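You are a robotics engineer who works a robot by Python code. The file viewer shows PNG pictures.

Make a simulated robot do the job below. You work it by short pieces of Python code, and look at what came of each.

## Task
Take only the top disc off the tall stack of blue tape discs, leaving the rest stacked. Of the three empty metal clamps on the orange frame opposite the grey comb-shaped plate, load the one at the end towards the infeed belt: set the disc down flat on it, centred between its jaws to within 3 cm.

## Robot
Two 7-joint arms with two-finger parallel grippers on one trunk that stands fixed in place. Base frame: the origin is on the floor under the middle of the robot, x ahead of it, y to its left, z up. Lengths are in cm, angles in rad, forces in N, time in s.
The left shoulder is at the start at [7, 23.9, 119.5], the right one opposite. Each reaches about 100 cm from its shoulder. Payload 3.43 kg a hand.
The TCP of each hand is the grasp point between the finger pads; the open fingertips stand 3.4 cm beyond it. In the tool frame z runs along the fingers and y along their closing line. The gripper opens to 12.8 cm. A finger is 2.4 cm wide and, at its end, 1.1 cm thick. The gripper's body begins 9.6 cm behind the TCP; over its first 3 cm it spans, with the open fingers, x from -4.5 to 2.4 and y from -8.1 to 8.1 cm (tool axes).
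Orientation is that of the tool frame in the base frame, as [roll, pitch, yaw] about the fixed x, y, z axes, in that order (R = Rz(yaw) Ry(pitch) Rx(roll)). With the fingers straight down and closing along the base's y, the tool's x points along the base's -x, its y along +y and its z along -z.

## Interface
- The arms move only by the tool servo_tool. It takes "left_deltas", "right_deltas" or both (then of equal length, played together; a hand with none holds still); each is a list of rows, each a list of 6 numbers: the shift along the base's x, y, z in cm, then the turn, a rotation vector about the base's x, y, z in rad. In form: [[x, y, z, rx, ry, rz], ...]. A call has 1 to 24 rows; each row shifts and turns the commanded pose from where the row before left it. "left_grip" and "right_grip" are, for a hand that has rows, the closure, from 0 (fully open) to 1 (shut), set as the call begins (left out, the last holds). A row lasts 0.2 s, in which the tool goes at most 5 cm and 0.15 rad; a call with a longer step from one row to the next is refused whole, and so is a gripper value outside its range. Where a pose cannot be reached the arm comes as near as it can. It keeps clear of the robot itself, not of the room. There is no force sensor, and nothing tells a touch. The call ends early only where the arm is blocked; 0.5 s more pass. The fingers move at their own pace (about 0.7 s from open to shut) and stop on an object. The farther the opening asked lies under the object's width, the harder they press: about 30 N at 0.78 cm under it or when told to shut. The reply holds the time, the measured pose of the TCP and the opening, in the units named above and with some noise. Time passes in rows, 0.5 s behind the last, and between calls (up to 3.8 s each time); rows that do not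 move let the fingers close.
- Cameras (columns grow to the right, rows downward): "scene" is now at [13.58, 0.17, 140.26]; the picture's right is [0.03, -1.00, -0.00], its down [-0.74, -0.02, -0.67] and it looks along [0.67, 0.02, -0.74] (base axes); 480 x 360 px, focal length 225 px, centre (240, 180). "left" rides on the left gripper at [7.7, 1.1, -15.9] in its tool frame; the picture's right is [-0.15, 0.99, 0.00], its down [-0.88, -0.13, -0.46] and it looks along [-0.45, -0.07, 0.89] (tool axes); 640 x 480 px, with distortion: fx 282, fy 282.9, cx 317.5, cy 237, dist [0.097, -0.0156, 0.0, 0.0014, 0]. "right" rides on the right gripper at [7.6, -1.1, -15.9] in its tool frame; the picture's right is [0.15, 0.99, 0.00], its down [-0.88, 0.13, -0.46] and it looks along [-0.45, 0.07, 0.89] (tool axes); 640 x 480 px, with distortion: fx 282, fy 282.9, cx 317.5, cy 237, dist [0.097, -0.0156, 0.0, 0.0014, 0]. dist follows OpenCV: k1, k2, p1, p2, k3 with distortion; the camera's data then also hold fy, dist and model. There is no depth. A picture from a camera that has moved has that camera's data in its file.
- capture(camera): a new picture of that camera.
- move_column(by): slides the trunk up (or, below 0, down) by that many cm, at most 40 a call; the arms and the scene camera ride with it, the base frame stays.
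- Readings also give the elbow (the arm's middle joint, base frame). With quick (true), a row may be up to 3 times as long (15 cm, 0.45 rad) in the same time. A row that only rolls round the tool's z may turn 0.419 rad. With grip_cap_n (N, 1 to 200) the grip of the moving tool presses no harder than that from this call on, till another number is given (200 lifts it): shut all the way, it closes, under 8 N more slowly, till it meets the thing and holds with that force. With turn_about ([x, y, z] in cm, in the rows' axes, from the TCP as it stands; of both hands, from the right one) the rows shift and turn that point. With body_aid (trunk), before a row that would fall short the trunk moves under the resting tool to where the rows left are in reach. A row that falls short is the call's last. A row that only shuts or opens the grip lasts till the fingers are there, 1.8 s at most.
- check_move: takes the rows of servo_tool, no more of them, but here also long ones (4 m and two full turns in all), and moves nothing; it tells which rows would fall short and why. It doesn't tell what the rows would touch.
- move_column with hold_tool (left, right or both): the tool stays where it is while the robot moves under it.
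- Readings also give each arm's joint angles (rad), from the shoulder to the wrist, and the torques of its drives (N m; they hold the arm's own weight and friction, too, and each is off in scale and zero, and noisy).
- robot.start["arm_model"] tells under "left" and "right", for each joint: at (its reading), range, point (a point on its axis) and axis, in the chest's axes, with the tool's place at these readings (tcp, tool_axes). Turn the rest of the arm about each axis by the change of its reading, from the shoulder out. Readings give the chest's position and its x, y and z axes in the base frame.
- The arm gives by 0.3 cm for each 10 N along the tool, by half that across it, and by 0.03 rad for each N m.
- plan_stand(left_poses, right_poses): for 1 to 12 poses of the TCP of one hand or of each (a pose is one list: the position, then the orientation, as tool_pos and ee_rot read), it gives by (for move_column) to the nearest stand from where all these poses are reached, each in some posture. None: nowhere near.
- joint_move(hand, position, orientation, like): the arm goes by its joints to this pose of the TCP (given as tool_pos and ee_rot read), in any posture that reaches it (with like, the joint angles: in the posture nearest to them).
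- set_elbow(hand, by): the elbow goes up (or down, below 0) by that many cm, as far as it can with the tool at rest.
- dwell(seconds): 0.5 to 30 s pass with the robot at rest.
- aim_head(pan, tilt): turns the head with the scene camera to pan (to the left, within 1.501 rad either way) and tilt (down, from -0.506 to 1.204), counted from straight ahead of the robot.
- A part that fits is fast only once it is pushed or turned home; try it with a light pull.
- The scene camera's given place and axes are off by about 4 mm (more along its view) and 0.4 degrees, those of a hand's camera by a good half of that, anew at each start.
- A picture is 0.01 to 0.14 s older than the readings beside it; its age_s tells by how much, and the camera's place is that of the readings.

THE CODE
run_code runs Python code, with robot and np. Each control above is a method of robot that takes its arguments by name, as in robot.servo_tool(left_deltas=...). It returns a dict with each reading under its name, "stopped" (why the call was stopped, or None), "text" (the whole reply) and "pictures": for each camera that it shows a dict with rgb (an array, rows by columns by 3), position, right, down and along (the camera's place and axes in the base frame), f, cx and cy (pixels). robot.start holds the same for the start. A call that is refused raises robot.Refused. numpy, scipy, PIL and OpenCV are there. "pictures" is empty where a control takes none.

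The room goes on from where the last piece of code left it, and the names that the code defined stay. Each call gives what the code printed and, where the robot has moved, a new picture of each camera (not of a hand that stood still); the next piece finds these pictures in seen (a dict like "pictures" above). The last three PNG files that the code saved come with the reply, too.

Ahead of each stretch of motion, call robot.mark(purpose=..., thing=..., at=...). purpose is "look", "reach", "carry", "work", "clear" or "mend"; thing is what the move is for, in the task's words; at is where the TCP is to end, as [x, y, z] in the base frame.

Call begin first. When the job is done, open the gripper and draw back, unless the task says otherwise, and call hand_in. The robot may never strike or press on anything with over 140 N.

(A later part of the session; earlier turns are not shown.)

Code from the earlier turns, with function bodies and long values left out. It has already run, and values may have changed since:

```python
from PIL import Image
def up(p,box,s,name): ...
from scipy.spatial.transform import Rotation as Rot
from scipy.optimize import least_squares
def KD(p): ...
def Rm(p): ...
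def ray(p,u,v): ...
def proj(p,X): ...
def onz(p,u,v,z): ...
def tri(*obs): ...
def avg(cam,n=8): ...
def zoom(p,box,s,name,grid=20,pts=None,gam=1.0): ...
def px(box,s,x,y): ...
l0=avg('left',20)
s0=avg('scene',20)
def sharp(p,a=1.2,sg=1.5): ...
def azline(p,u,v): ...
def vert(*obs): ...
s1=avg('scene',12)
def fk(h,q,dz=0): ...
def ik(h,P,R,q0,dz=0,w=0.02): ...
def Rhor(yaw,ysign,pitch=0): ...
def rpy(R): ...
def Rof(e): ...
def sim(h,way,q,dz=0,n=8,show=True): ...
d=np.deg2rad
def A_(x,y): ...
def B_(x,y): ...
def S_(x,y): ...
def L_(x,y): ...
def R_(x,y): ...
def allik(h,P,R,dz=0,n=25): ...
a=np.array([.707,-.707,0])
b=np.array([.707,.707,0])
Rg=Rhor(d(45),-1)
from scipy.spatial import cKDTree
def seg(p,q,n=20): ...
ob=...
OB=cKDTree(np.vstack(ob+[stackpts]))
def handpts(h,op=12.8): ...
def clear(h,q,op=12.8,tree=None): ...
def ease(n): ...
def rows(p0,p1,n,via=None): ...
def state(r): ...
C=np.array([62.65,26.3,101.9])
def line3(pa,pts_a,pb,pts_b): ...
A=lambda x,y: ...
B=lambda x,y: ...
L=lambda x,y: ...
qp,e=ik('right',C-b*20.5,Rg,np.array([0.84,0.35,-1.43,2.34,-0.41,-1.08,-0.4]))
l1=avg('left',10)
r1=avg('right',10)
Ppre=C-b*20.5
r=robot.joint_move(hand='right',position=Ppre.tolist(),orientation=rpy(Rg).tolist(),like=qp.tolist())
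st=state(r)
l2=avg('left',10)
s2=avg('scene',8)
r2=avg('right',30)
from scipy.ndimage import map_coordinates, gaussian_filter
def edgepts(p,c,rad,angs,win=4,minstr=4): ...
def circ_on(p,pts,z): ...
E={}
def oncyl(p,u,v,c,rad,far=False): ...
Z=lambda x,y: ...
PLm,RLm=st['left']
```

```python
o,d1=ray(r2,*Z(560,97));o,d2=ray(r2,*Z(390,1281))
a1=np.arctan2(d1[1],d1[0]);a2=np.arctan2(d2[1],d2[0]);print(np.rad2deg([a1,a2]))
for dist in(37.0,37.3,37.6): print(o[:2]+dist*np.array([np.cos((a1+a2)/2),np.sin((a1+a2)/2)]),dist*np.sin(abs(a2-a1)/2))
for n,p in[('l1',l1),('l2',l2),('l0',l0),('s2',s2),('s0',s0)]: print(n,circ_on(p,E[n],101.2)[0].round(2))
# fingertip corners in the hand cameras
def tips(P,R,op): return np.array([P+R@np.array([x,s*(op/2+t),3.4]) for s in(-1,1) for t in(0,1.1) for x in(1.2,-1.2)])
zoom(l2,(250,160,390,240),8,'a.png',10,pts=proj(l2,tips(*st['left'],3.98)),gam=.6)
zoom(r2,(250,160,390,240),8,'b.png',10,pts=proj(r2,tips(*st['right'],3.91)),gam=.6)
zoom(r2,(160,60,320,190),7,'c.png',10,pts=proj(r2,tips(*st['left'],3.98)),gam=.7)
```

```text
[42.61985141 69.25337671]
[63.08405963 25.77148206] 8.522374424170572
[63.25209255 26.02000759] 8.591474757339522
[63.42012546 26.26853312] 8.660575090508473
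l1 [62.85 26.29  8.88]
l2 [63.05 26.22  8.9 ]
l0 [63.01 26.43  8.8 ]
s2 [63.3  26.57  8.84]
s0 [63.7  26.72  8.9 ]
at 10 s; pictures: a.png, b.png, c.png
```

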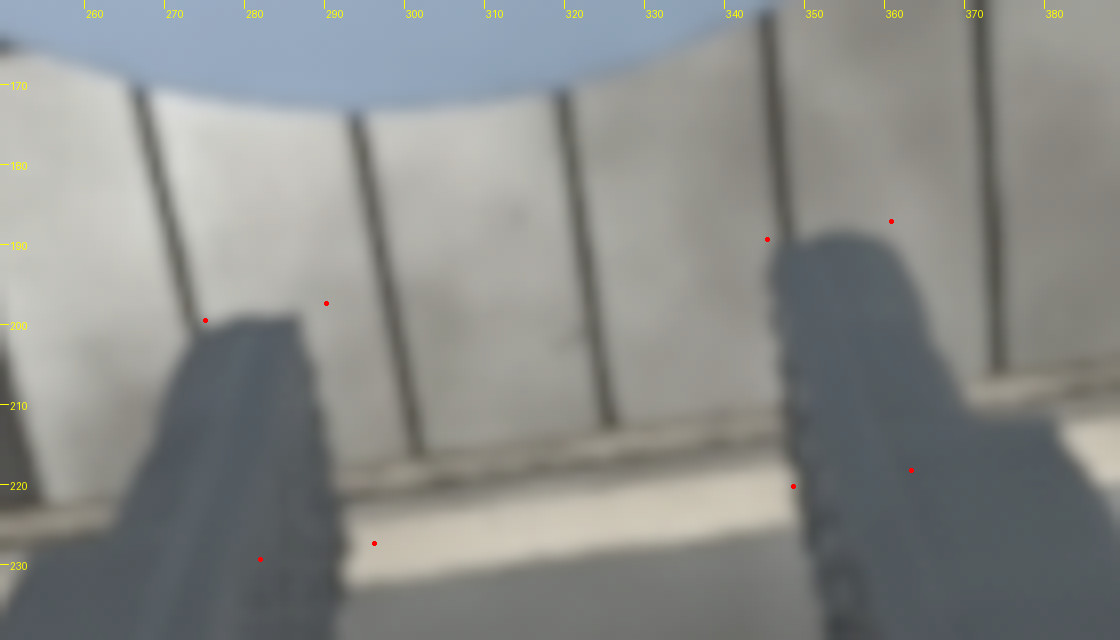

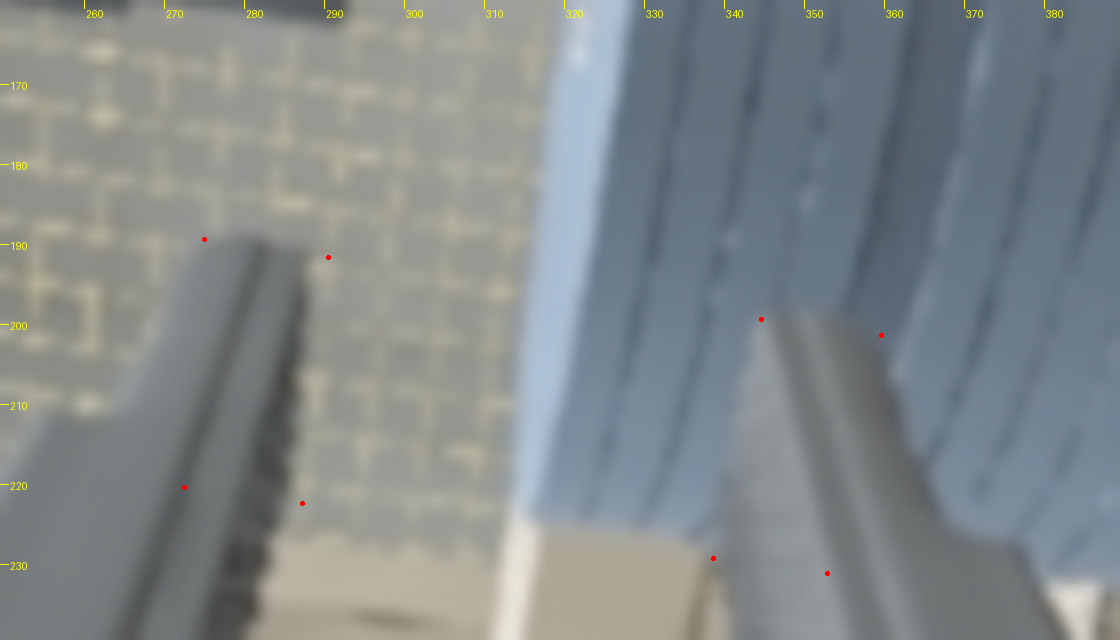

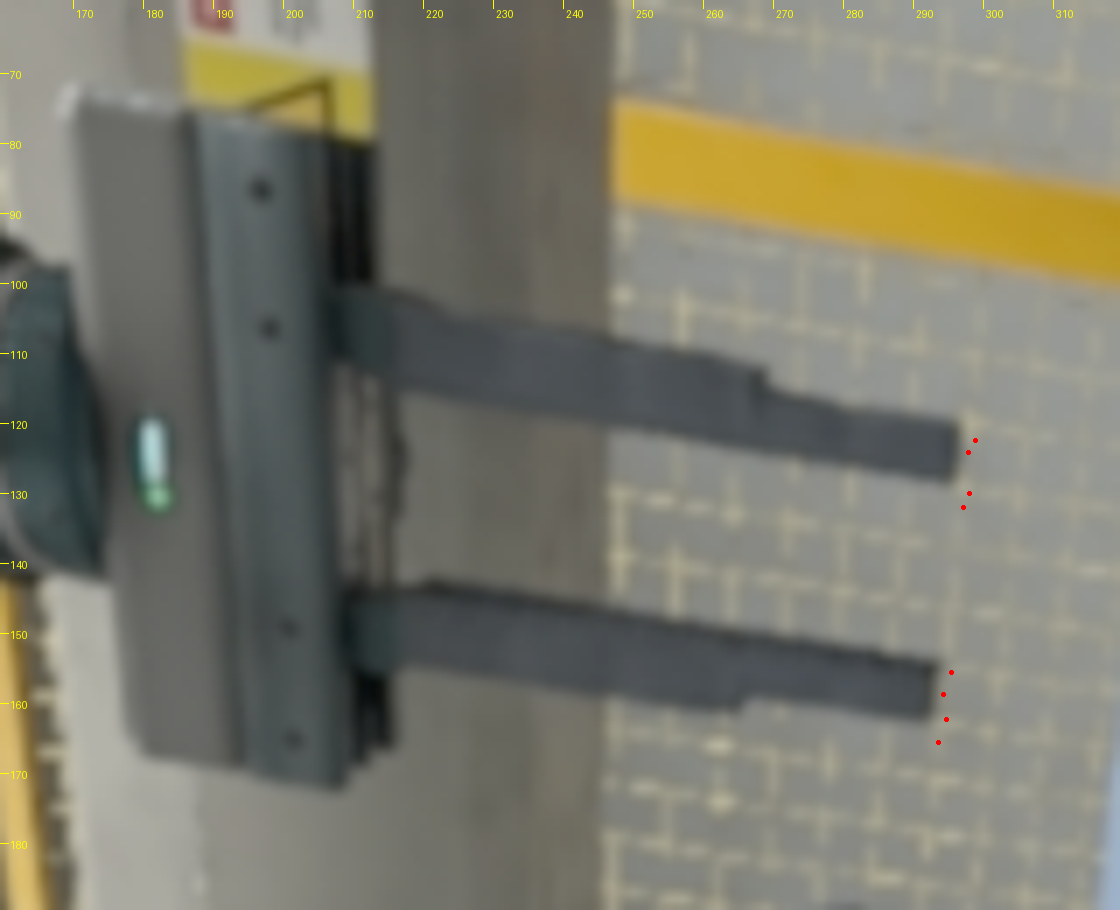

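```python
C=np.array([63.0,26.28,101.22])
PL2=st['left'][0]+a*0.45+[0,0,-4.75]
PR2=C-b*12.9;PR2[2]=100.8
rl=rows(st['left'],(PL2,st['left'][1]),5);rr=rows(st['right'],(PR2,Rg),5)
print(robot.check_move(left_deltas=rl,right_deltas=rr)['text'])
robot.mark(purpose='reach',thing='top blue tape disc',at=PL2.round(1).tolist())
r=robot.servo_tool(left_deltas=rl,right_deltas=rr);print(r['text'],PL2,PR2)
st=state(r)
l3=avg('left',10);r3=avg('right',24)
zoom(r3,(180,30,420,270),5,'a.png',10,gam=.7)
```

```text
every row is in reach
time: 12.3
left_tool_pos: [70.58, 33.79, 103.8]
left_ee_rot: [3.14, 0.0, -2.358]
left_opening: 3.98
left_joint angles: [1.792, 0.726, -1.738, 1.34, 1.733, -1.59, 1.384]
left_joint torques: [28.27, -2.77, 9.03, -2.18, -0.07, 0.13, 0.18]
left_elbow: [40.39, 49.9, 126.7]
right_tool_pos: [53.74, 17.11, 100.72]
right_ee_rot: [-1.571, 0.001, -0.787]
right_opening: 3.91
right_joint angles: [1.445, 0.18, -2.039, 2.161, -0.489, -1.307, 0.339]
right_joint torques: [16.63, -0.85, 11.04, 1.03, -1.19, -0.27, -0.28]
right_elbow: [48.95, -28.87, 113.0]
left joints allow a turn about the tool's z of: [4.363, -1.571]
right joints allow a turn about the tool's z of: [4.363, -4.014]
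trunk travel left (down, up): [-67.5, 26.5]
chest position: [0.63, 0.17, 119.76]
chest axes: [[1.0, 0.0, -0.0045], [0.0, 1.0, -0.0013], [0.0045, 0.0013, 1.0]]
head pan, tilt: [0.03, 0.421] [ 70.48815  33.83185 103.96   ] [ 53.8797  17.1597 100.8   ]
at 12 s; pictures: scene, right, left, a.png
```

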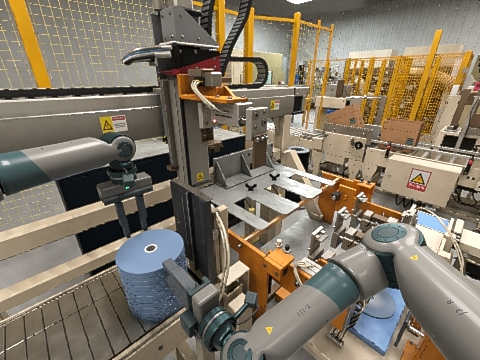

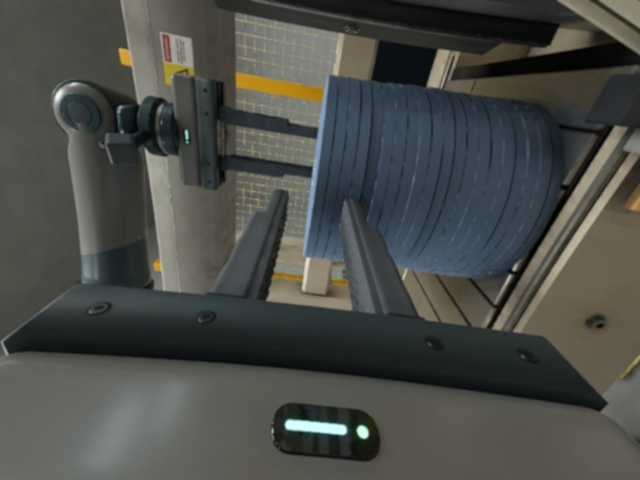

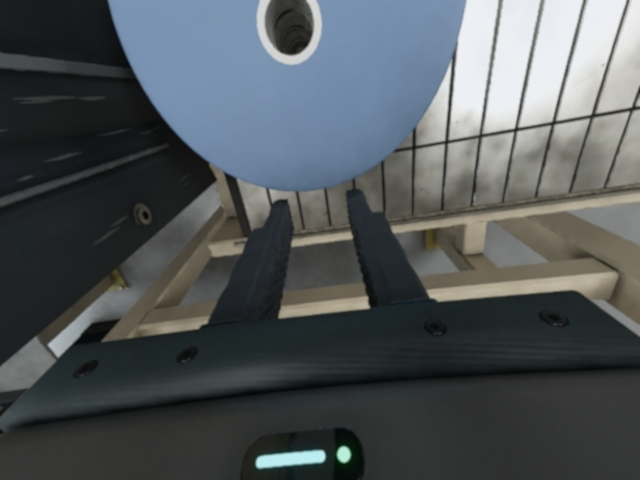

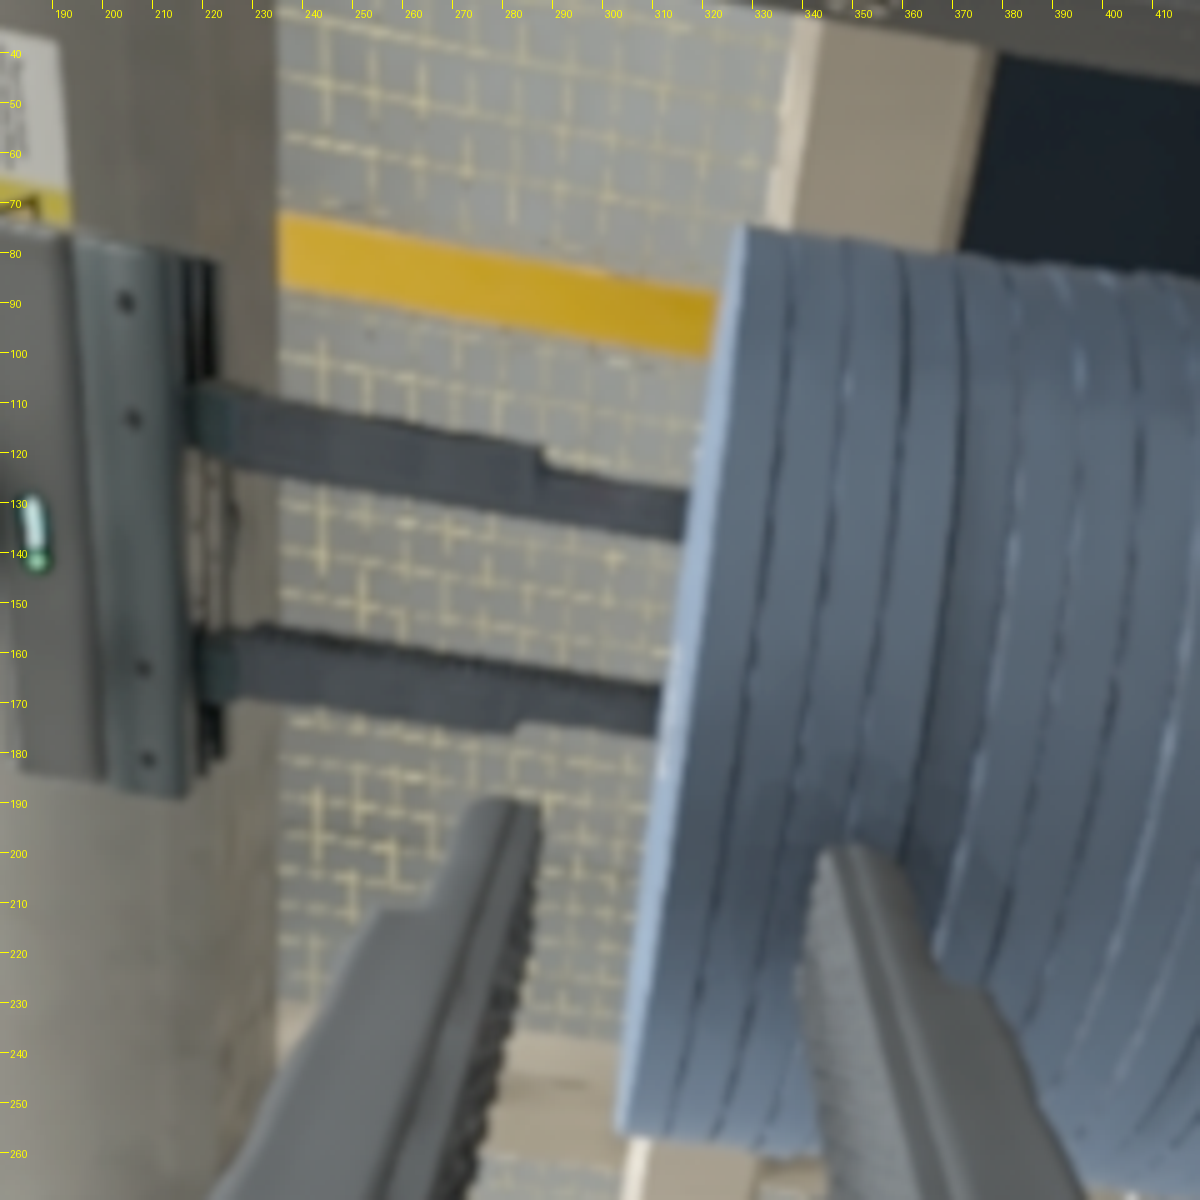

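```python
def edge_u(p,u0,v,w=4,dv=0):
    g=p['rgb'].astype(float);s=np.arange(u0-w,u0+w,.05)
    pr=np.stack([map_coordinates(g[...,k],[np.full_like(s,v),s],order=3) for k in range(3)],1)
    gr=np.linalg.norm(np.gradient(pr,axis=0),axis=1);return s[gr.argmax()]
def onplane(p,u,v,P0,n):
    o,dd=ray(p,u,v);return o+dd*((P0-o)@n)/(dd@n)
P2=PLm;P3=st['left'][0]
for nm,p,P,feats in[('r2',r2,P2,[('step1',268.7,113.5),('step2',265.3,159.8),('tip1',296,124),('tip2',293,158),('screw',196.8,86.3)]),('r3',r3,P3,[('step1',288.5,120.5),('step2',282.5,174.8),('screw',204.5,89.5)])]:
    for n,u,v in feats:
        uu=edge_u(p,u,v,3) if n!='screw' else u
        print(nm,n,round(uu,2),onplane(p,uu,v,P-b*(0 if 'step' in n else 1.1 if 'tip' in n else 2.4),b).round(2))
for nm,p,fs in[('r2',r2,[(326,122),(323,140),(320,160),(317,180)]),('r3',r3,[(319,115),(315,145),(313,157),(309,190)])]:
    print(nm,'far rim',[(round(edge_u(p,u,v,2.2),1),oncyl(p,edge_u(p,u,v,2.2),v,C,8.7,True)[2].round(2)) for u,v in fs])
Z=lambda x,y:px((180,30),5,x,y)
for n,pts in {'top near':[(737,330),(712,550),(690,700),(660,920)],'l1':[(785,350),(768,550),(750,680),(715,900)],'l2':[(840,450),(828,580),(808,700)],'l3':[(905,330),(893,520),(860,740)]}.items():
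    print(n,[oncyl(r3,*Z(*w),C,8.7)[2].round(2) for w in pts])
E['l3']=edgepts(l3,C+[0,0,.3],8.7,np.arange(0,6.28,.05),9)
for z in(101.0,101.3,101.6): print(z,circ_on(l3,E['l3'],z)[0].round(2),circ_on(l2,E['l2'],z)[0].round(2),circ_on(l1,E['l1'],z)[0].round(2))
zoom(r3,(270,105,340,185),14,'a.png',10,gam=.8)
zoom(r2,(250,100,340,180),14,'b.png',10,gam=.8)
```

```text
r2 step1 269.3 [ 72.82  31.5  109.8 ]
r2 step2 265.8 [ 67.95  36.37 109.96]
r2 tip1 296.65 [ 71.56  31.21 105.49]
r2 tip2 293.3 [ 68.02  34.74 105.49]
r2 screw 196.8 [ 72.48  28.45 119.35]
r3 step1 288.55 [ 73.2   31.17 105.08]
r3 step2 282.9 [ 68.22  36.15 105.21]
r3 screw 204.5 [ 72.84  28.14 114.6 ]
r2 far rim [(np.float64(325.4), np.float64(101.31)), (np.float64(322.9), np.float64(101.27)), (np.float64(320.5), np.float64(101.18)), (np.float64(317.5), np.float64(101.24))]
r3 far rim [(np.float64(318.7), np.float64(101.39)), (np.float64(315.6), np.float64(101.26)), (np.float64(313.9), np.float64(101.27)), (np.float64(309.8), np.float64(101.23))]
top near [np.float64(101.12), np.float64(101.12), np.float64(101.15), np.float64(101.13)]
l1 [np.float64(100.37), np.float64(100.31), np.float64(100.32), np.float64(100.34)]
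l2 [np.float64(99.42), np.float64(99.38), np.float64(99.44)]
l3 [np.float64(98.52), np.float64(98.54), np.float64(98.59)]
101.0 [62.91 26.24  8.98] [63.04 26.19  8.97] [62.84 26.27  8.96]
101.3 [62.94 26.29  8.84] [63.06 26.23  8.86] [62.85 26.31  8.84]
101.6 [62.96 26.33  8.69] [63.07 26.27  8.75] [62.87 26.35  8.73]
at 12 s; pictures: a.png, b.png
```

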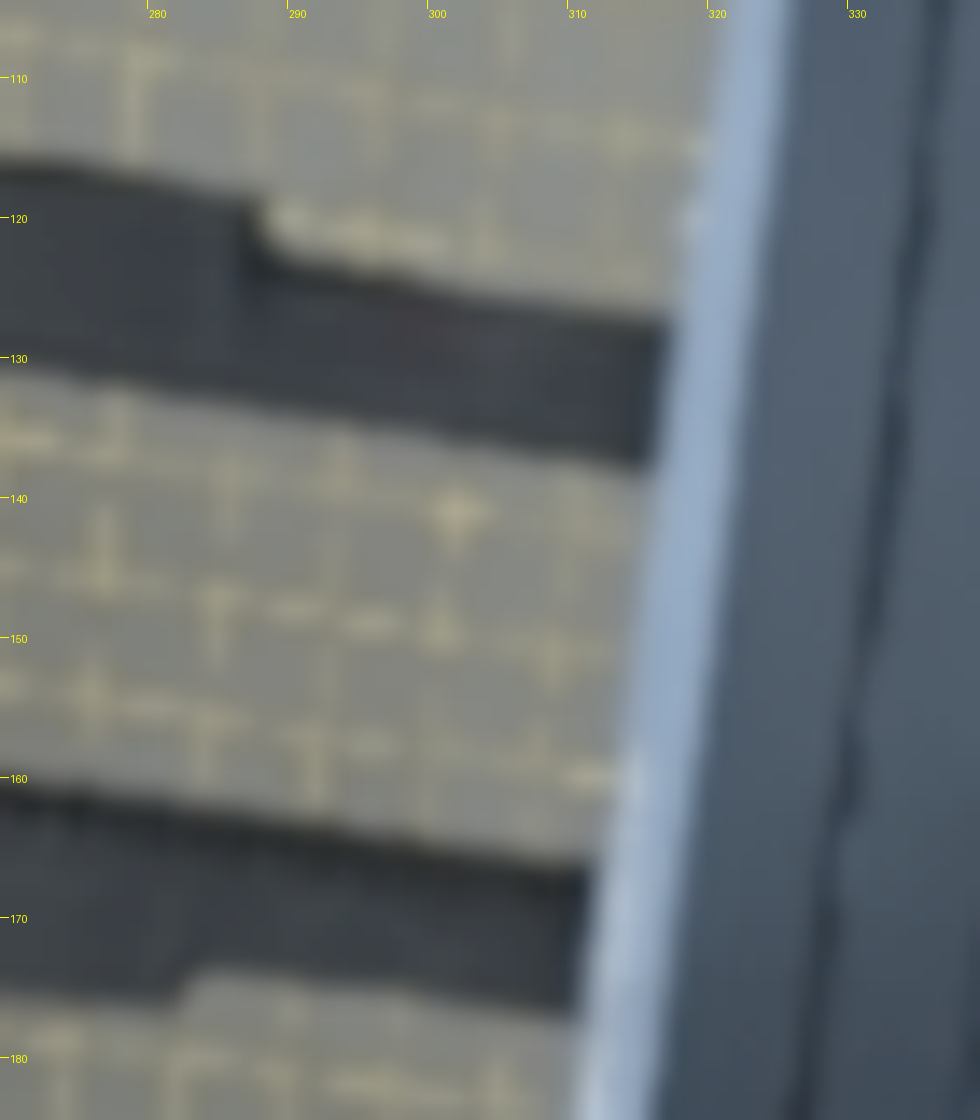

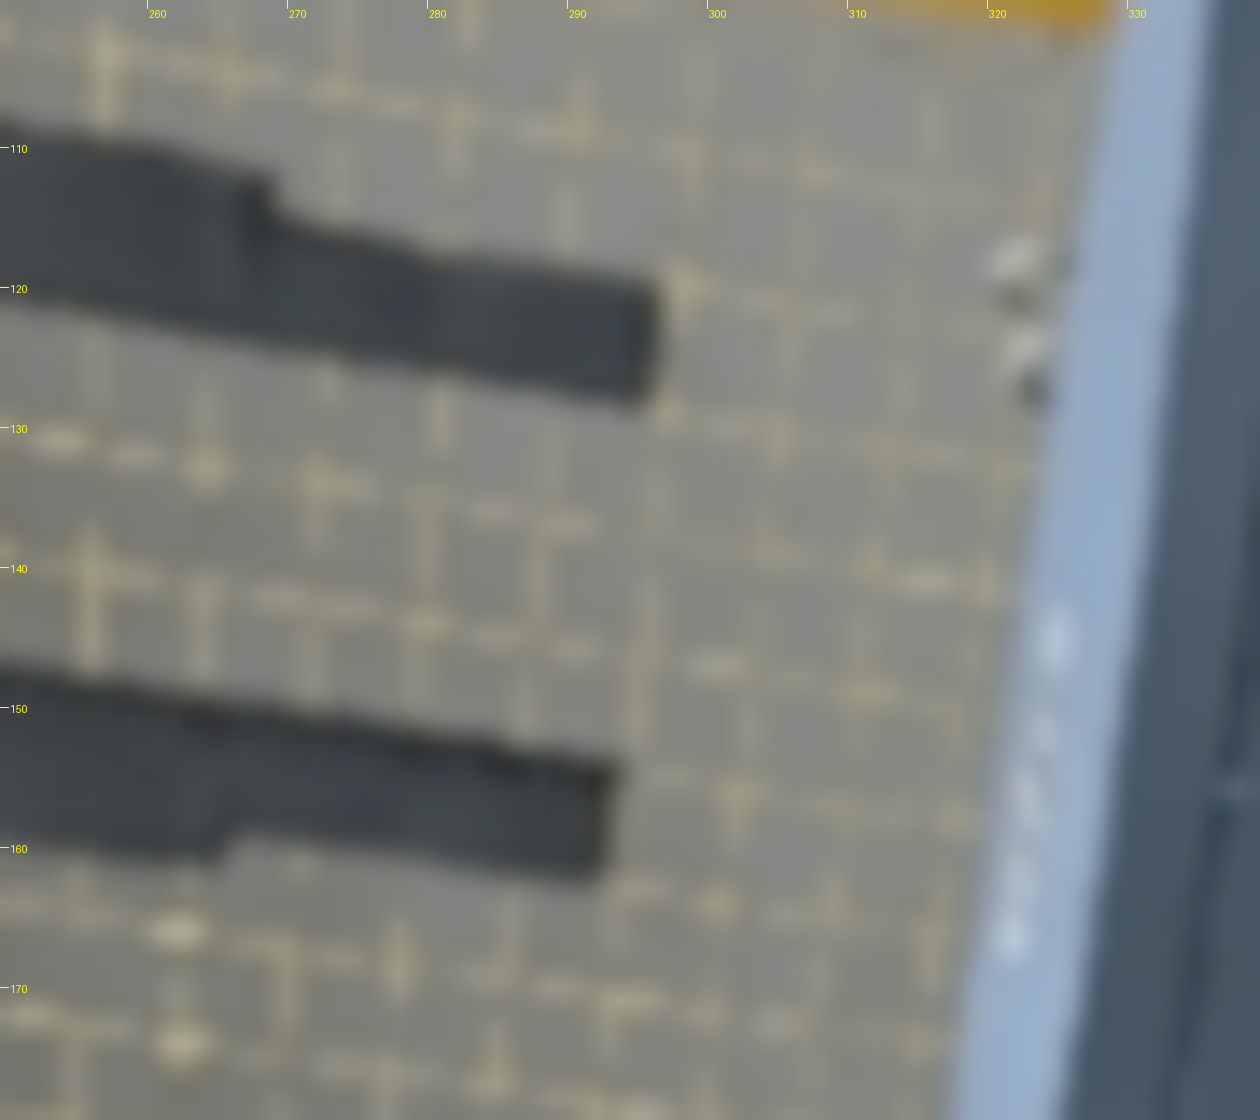

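```python
robot.mark(purpose='work',thing='top blue tape disc (slide it out over the stack)',at=(st['left'][0]-b*5.7).round(1).tolist())
rl=[[*(-b*x),0,0,0] for x in(0.5,0.55,0.55,0.55,0.45)]
r=robot.servo_tool(left_deltas=rl);print(r['text'])
st=state(r)
l4=avg('left',6);r4=avg('right',16)
zoom(r4,(240,50,440,280),5,'a.png',10,gam=.7)
```

```text
time: 13.6
left_tool_pos: [68.65, 31.85, 103.97]
left_ee_rot: [3.14, -0.001, -2.359]
left_opening: 3.98
left_joint angles: [1.798, 0.742, -1.731, 1.435, 1.733, -1.587, 1.464]
left_joint torques: [27.04, -3.37, 8.86, -2.04, 0.06, 0.1, 0.13]
left_elbow: [39.98, 50.57, 126.83]
right_tool_pos: [53.74, 17.1, 100.72]
right_ee_rot: [-1.571, 0.001, -0.787]
right_opening: 3.91
right_joint angles: [1.445, 0.18, -2.039, 2.161, -0.489, -1.307, 0.339]
right_joint torques: [16.3, -1.07, 11.01, 0.77, -1.13, -0.24, -0.19]
right_elbow: [48.95, -28.87, 113.0]
left joints allow a turn about the tool's z of: [4.363, -1.571]
trunk travel left (down, up): [-67.5, 26.5]
chest position: [0.62, 0.17, 119.76]
chest axes: [[1.0, 0.0, -0.0044], [0.0, 1.0, -0.0013], [0.0044, 0.0013, 1.0]]
head pan, tilt: [0.03, 0.421]
at 14 s; pictures: scene, left, a.png
```

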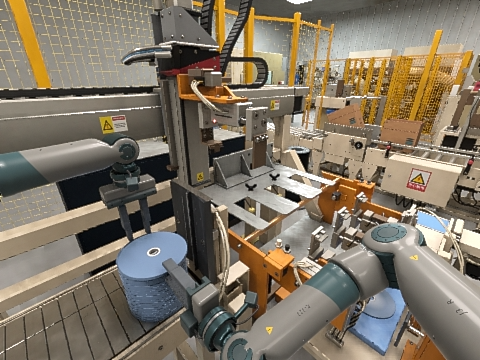

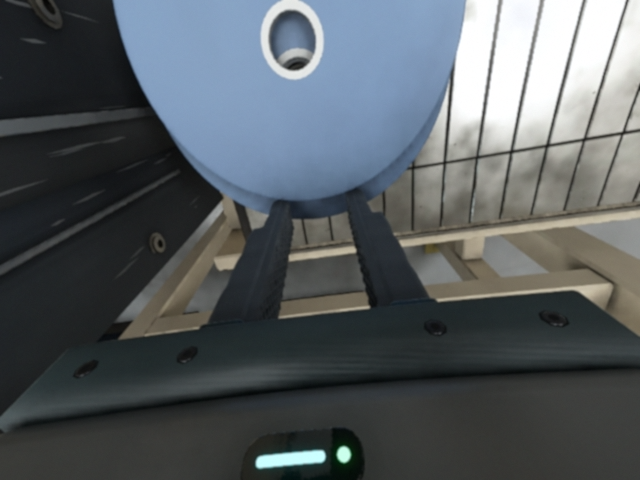

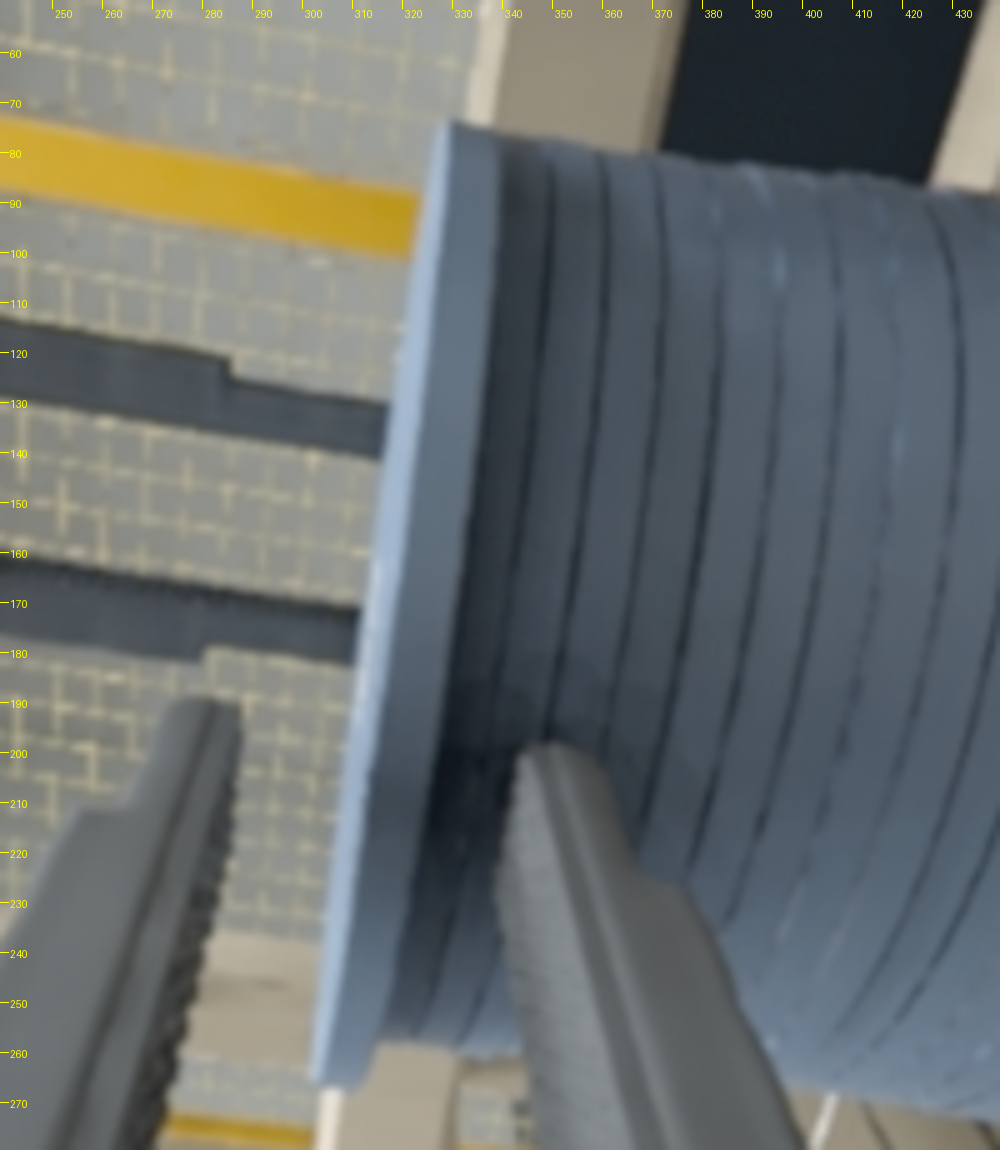

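```python
rl=[[*(-b*x),0,0,0] for x in(0.5,0.7,0.7,0.7,0.4)]
r=robot.servo_tool(left_deltas=rl);print(r['text'])
st=state(r)
l5=avg('left',6);r5=avg('right',16)
zoom(r5,(240,50,440,310),5,'a.png',10,gam=.7)
```

```text
time: 15.1
left_tool_pos: [66.56, 29.92, 103.93]
left_ee_rot: [3.14, 0.0, -2.359]
left_opening: 3.98
left_joint angles: [1.826, 0.749, -1.754, 1.532, 1.752, -1.571, 1.552]
left_joint torques: [27.03, -4.12, 9.51, -2.44, 0.18, 0.26, 0.15]
left_elbow: [39.46, 50.38, 127.61]
right_tool_pos: [53.75, 17.1, 100.72]
right_ee_rot: [-1.571, 0.001, -0.787]
right_opening: 3.91
right_joint angles: [1.45, 0.182, -2.035, 2.164, -0.482, -1.307, 0.337]
right_joint torques: [17.05, -0.33, 11.1, 1.56, -1.13, -0.22, -0.23]
right_elbow: [48.95, -28.87, 113.0]
left joints allow a turn about the tool's z of: [4.538, -1.396]
trunk travel left (down, up): [-67.5, 26.5]
chest position: [0.55, 0.28, 119.36]
chest axes: [[1.0, 0.0, -0.0045], [0.0, 1.0, -0.0012], [0.0045, 0.0012, 1.0]]
head pan, tilt: [0.03, 0.421]
at 15 s; pictures: scene, left, a.png
```

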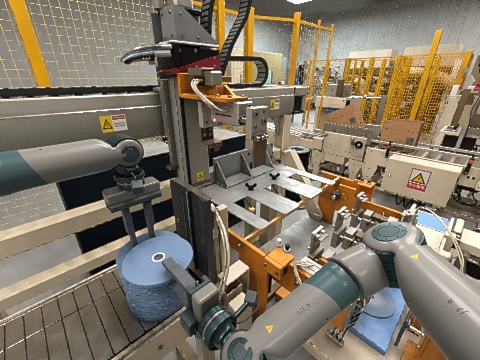

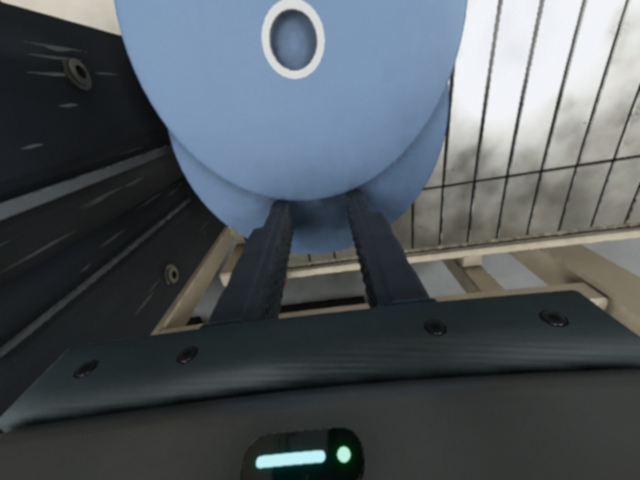

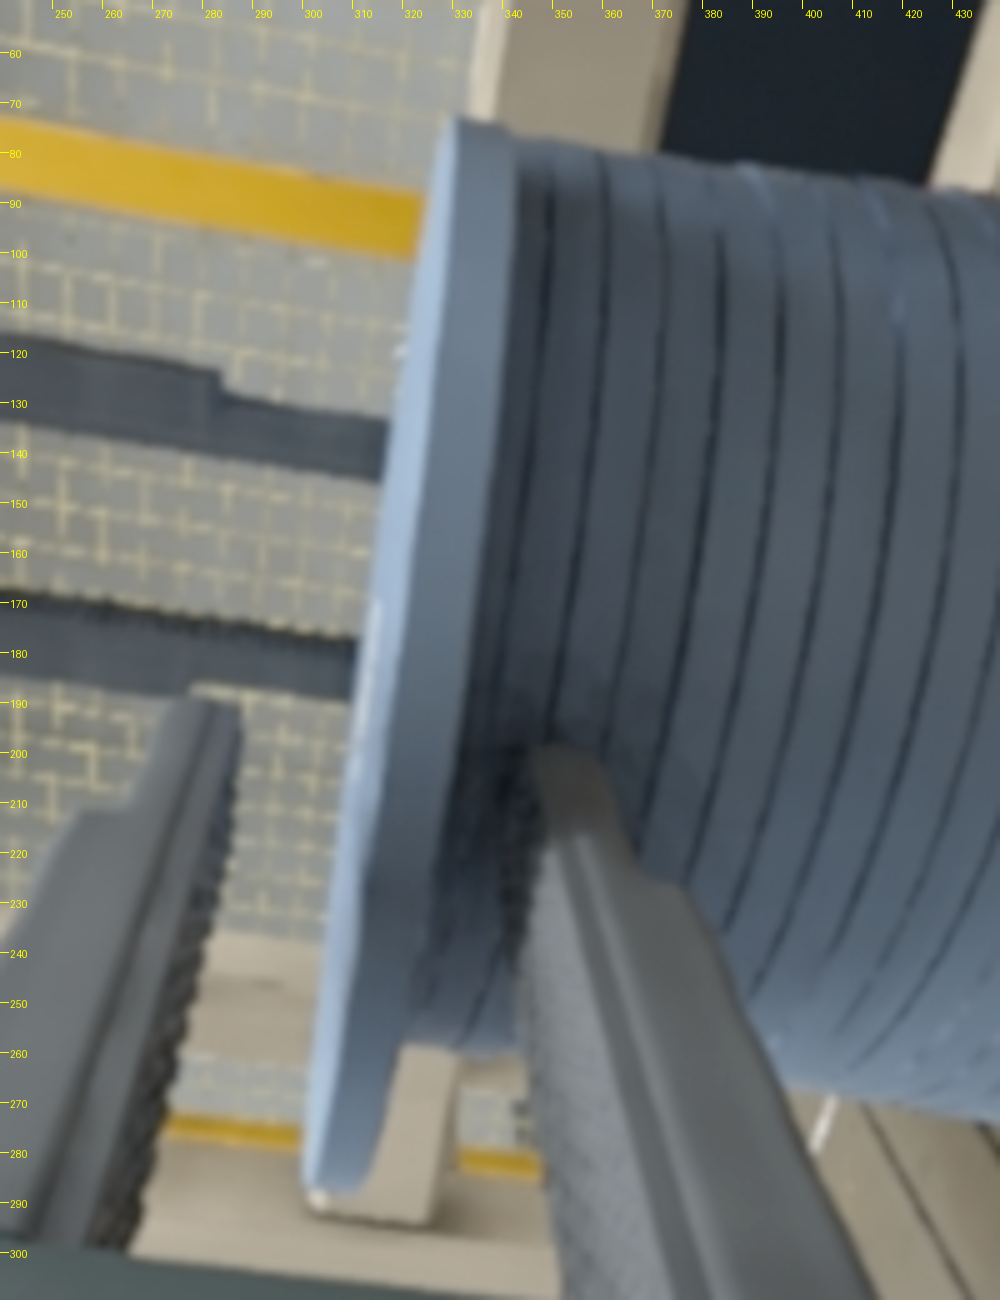

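```python
robot.mark(purpose='reach',thing='top blue tape disc (pinch the overhang)',at=st['right'][0].round(1).tolist())
r=robot.servo_tool(right_deltas=[[0]*6],right_grip=1.0);print(r['text'])
st=state(r)
l6=avg('left',6);r6=avg('right',16);s6=avg('scene',8)
zoom(r6,(240,50,440,310),5,'a.png',10,gam=.7)
D=C-b*4.7
E['l6']=edgepts(l6,D+[0,0,.3],8.75,np.arange(0,6.28,.03),5,2)
print(len(E['l6']),circ_on(l6,E['l6'],101.5))
Z=lambda x,y:px((240,50),5,x,y)
def sil(p,uv1,uv2,rad=8.66):
    o,d1=ray(p,*uv1);o,d2=ray(p,*uv2)
    a1=np.arctan2(d1[1],d1[0]);a2=np.arctan2(d2[1],d2[0]);dist=rad/np.sin(abs(a2-a1)/2)
    return o[:2]+dist*np.array([np.cos((a1+a2)/2),np.sin((a1+a2)/2)])
print('disc by right cam',sil(r5,Z(480,121),Z(335,1192)),'stack',sil(r5,Z(540,140),Z(425,1045)))
```

```text
time: 15.8
left_tool_pos: [66.59, 29.92, 103.91]
left_ee_rot: [3.14, -0.002, -2.359]
left_opening: 3.98
left_joint angles: [1.826, 0.749, -1.754, 1.532, 1.754, -1.569, 1.55]
left_joint torques: [26.54, -3.07, 9.6, -1.73, -0.03, 0.04, 0.17]
left_elbow: [39.69, 50.3, 127.39]
right_tool_pos: [53.74, 17.09, 100.65]
right_ee_rot: [-1.575, -0.001, -0.786]
right_opening: 0.86
right_joint angles: [1.452, 0.182, -2.035, 2.164, -0.475, -1.306, 0.335]
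right_joint torques: [17.95, -0.09, 13.31, 1.57, -1.61, -0.42, -0.3]
right_elbow: [48.95, -28.87, 113.0]
right joints allow a turn about the tool's z of: [4.363, -4.014]
trunk travel left (down, up): [-67.5, 26.5]
chest position: [0.58, 0.3, 119.36]
chest axes: [[1.0, 0.0, -0.0047], [0.0, 1.0, -0.0013], [0.0047, 0.0013, 1.0]]
head pan, tilt: [0.03, 0.421]
115 (array([59.57493405, 22.83764564,  8.80562522]), np.float64(0.024395903433854116))
disc by right cam [59.85549368 22.840569  ] stack [63.44458976 26.28646406]
at 16 s; pictures: scene, right, a.png
```

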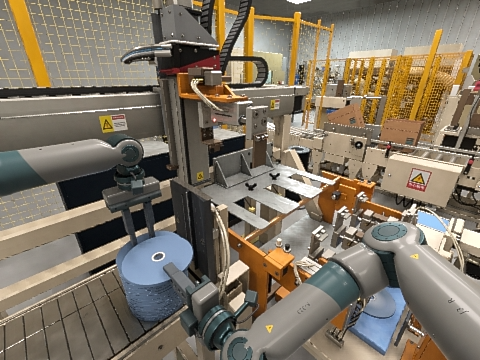

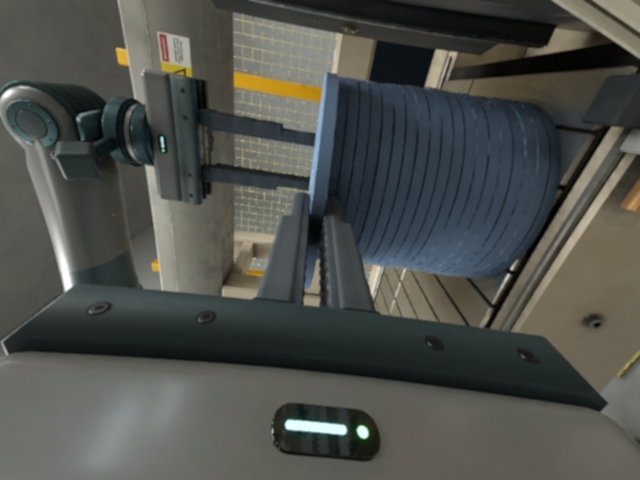

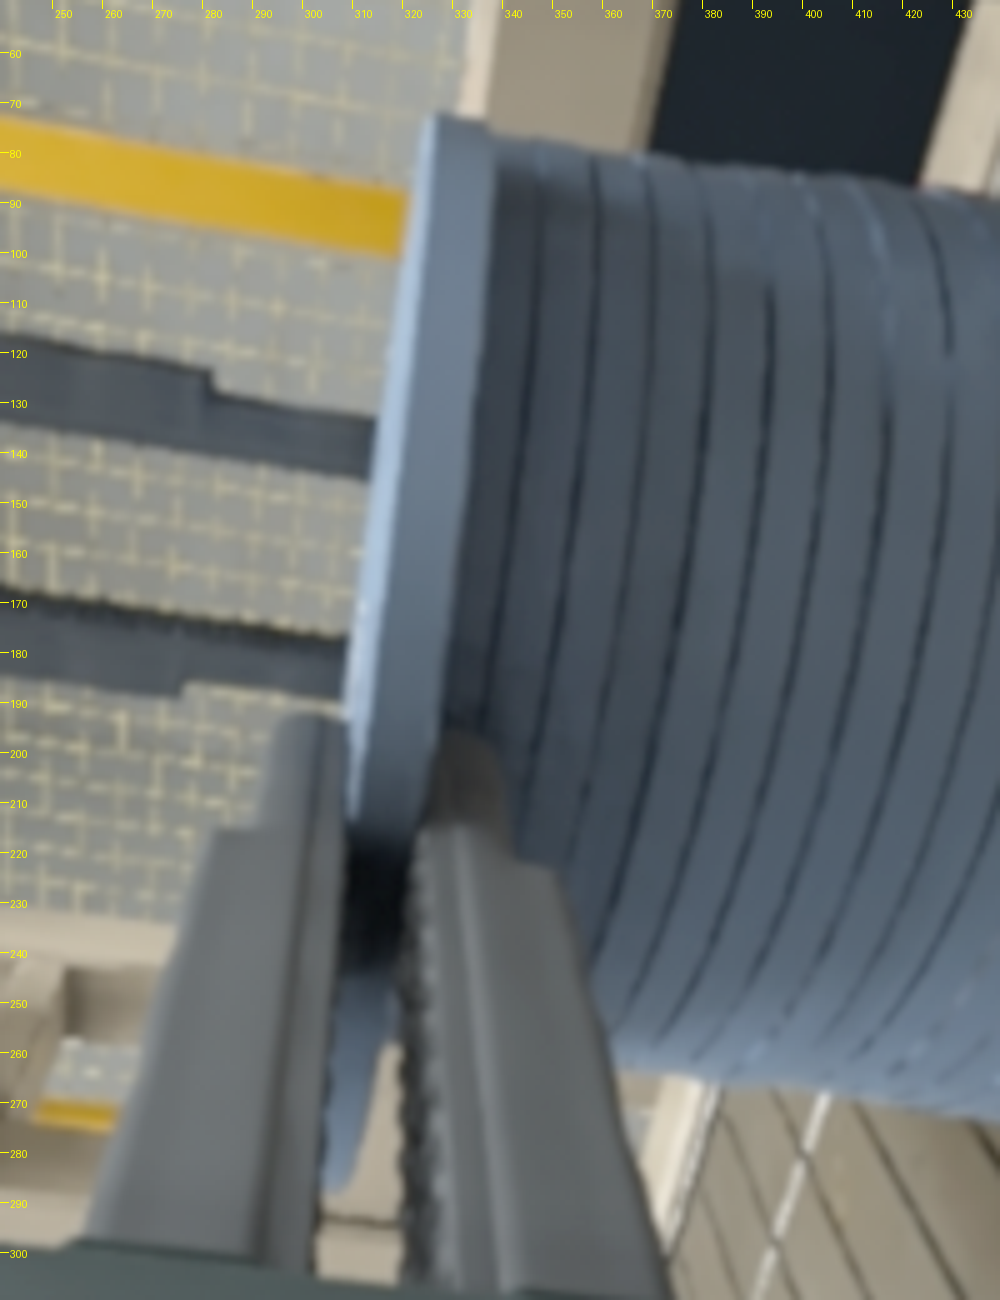

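```python
from scipy.interpolate import CubicSpline, PchipInterpolator
OFF=8.3
def pose_from_disc(Dc,yaw):
    R=Rhor(d(yaw),-1);return np.array(Dc,float)-OFF*R[:,2],R
D0=st['right'][0]+OFF*Rg[:,2]
OBn=cKDTree(np.vstack(ob))
circ=np.array([[r_*np.cos(t),r_*np.sin(t),z] for t in np.arange(0,6.28,.15) for r_ in(8.7,6,3) for z in(-.45,.45)])
def path(W,ts,n):
    f=CubicSpline(ts,np.array(W,float),bc_type='natural');return f(ease(n)*ts[-1])
def torows(cur,Ws):
    P,R=cur;out=[]
    for w in Ws[1:]:
        P1,R1=pose_from_disc(w[:3],w[3]);out.append([*(P1-P),*Rot.from_matrix(R1@R.T).as_rotvec()]);P,R=P1,R1
    return out
K=np.array([78,-34.8,90.2])
W=[[*D0,45],[58.6,21.3,104.5,48],[56,12,110,57],[58.5,-1,111,52],[68,-16,107.5,18],[75,-29,102.5,-16],[77,-33.8,100,-30]]
ts=[0,.75,1.75,2.8,4.6,6.2,7.0]
Ws=path(W,ts,24);rr=torows((st['right'][0],Rg),Ws)
q=st['rightq']
for w,row in zip(Ws[1:],rr):
    P,R=pose_from_disc(w[:3],w[3]);q,e=ik('right',P,R,q)
    print(w.round(1),'step',np.linalg.norm(row[:3]).round(1),np.linalg.norm(row[3:]).round(2),'disc',OBn.query(circ+w[:3])[0].min().round(1),'hand',clear('right',q,1,OB).round(1),'q',q.round(2),round(e,2),fk('right',q)[2][3].round(0))
print(robot.check_move(right_deltas=rr)['text'])
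```

```text
[ 59.5  22.8 101.4  45.4] step 0.8 0.01 disc 4.3 hand 0.9 q [ 1.46  0.19 -2.03  2.16 -0.47 -1.29  0.34] 0.0 [ 49. -29. 113.]
[ 59.3  22.6 102.4  45.9] step 1.0 0.01 disc 4.2 hand 1.3 q [ 1.48  0.2  -2.02  2.18 -0.46 -1.28  0.34] 0.0 [ 49. -30. 114.]
[ 58.9  22.  103.6  46.9] step 1.4 0.02 disc 4.0 hand 1.9 q [ 1.51  0.23 -2.02  2.21 -0.45 -1.26  0.34] 0.0 [ 49. -31. 115.]
[ 58.4  20.8 105.   48.8] step 2.0 0.03 disc 3.6 hand 3.3 q [ 1.54  0.27 -2.02  2.26 -0.45 -1.22  0.35] 0.0 [ 49. -33. 117.]
[ 57.5  18.7 106.7  51.5] step 2.9 0.05 disc 2.9 hand 5.9 q [ 1.59  0.35 -2.02  2.32 -0.46 -1.14  0.37] 0.0 [ 48. -36. 119.]
[ 56.6  15.8 108.5  54.6] step 3.7 0.05 disc 2.1 hand 8.8 q [ 1.64  0.47 -2.03  2.37 -0.5  -1.03  0.4 ] 0.0 [ 47. -41. 121.]
[ 56.   12.1 110.   57. ] step 4.1 0.04 disc 1.9 hand 8.2 q [ 1.68  0.6  -2.05  2.42 -0.54 -0.89  0.44] 0.0 [ 44. -46. 122.]
[ 56.2   7.9 110.8  57.4] step 4.3 0.01 disc 2.3 hand 8.4 q [ 1.71  0.74 -2.06  2.44 -0.6  -0.78  0.48] 0.0 [ 40. -51. 122.]
[ 57.    3.5 111.1  55.8] step 4.3 0.03 disc 3.8 hand 10.1 q [ 1.72  0.87 -2.06  2.45 -0.64 -0.69  0.5 ] 0.0 [ 37. -55. 122.]
[ 58.4  -0.7 111.   52.3] step 4.1 0.06 disc 4.4 hand 12.2 q [ 1.72  0.97 -2.08  2.46 -0.66 -0.66  0.51] 0.0 [ 34. -58. 122.]
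[ 60.1  -4.4 110.6  47.3] step 3.4 0.09 disc 4.8 hand 14.1 q [ 1.73  1.03 -2.1   2.46 -0.65 -0.69  0.49] 0.0 [ 32. -59. 122.]
[ 62.   -7.6 110.1  41.1] step 2.9 0.11 disc 6.2 hand 15.9 q [ 1.72  1.05 -2.12  2.47 -0.62 -0.78  0.45] 0.0 [ 31. -60. 121.]
[ 63.9 -10.5 109.4  34. ] step 2.5 0.12 disc 8.1 hand 17.7 q [ 1.71  1.04 -2.13  2.47 -0.57 -0.92  0.41] 0.0 [ 31. -59. 121.]
[ 65.9 -13.1 108.5  26.3] step 2.4 0.13 disc 10.5 hand 19.5 q [ 1.68  1.   -2.12  2.47 -0.52 -1.08  0.37] 0.0 [ 32. -59. 120.]
[ 67.9 -15.8 107.6  18.4] step 2.4 0.14 disc 13.1 hand 18.7 q [ 1.64  0.96 -2.11  2.46 -0.48 -1.25  0.35] 0.0 [ 34. -57. 120.]
[ 69.7 -18.7 106.5  10.7] step 2.5 0.13 disc 14.1 hand 17.3 q [ 1.6   0.91 -2.09  2.43 -0.44 -1.4   0.34] 0.0 [ 36. -56. 119.]
[ 71.3 -21.5 105.5   3.3] step 2.5 0.13 disc 13.1 hand 16.2 q [ 1.57  0.87 -2.07  2.39 -0.4  -1.53  0.34] 0.0 [ 37. -55. 118.]
[ 72.7 -24.2 104.5  -3.5] step 2.4 0.12 disc 12.2 hand 15.0 q [ 1.54  0.83 -2.05  2.33 -0.36 -1.63  0.34] 0.0 [ 38. -54. 117.]
[ 73.9 -26.6 103.5  -9.7] step 2.2 0.11 disc 11.8 hand 13.5 q [ 1.51  0.8  -2.03  2.27 -0.32 -1.72  0.35] 0.0 [ 39. -52. 116.]
[ 74.9 -28.7 102.6 -15.2] step 1.9 0.1 disc 11.7 hand 12.2 q [ 1.49  0.76 -2.01  2.22 -0.28 -1.78  0.36] 0.0 [ 40. -51. 115.]
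[ 75.6 -30.4 101.8 -19.9] step 1.6 0.08 disc 12.0 hand 11.1 q [ 1.46  0.74 -1.99  2.16 -0.25 -1.83  0.37] 0.0 [ 40. -50. 114.]
[ 76.2 -31.8 101.1 -23.9] step 1.4 0.07 disc 12.4 hand 10.1 q [ 1.45  0.71 -1.97  2.11 -0.23 -1.87  0.37] 0.0 [ 41. -50. 114.]
[ 76.6 -32.9 100.5 -27.2] step 1.1 0.06 disc 12.9 hand 9.2 q [ 1.43  0.69 -1.95  2.06 -0.21 -1.9   0.38] 0.0 [ 41. -49. 113.]
[ 77.  -33.8 100.  -30. ] step 0.9 0.05 disc 13.3 hand 8.5 q [ 1.42  0.67 -1.94  2.02 -0.19 -1.92  0.38] 0.0 [ 42. -48. 113.]
every row is in reach
at 16 s; pictures: scene
```

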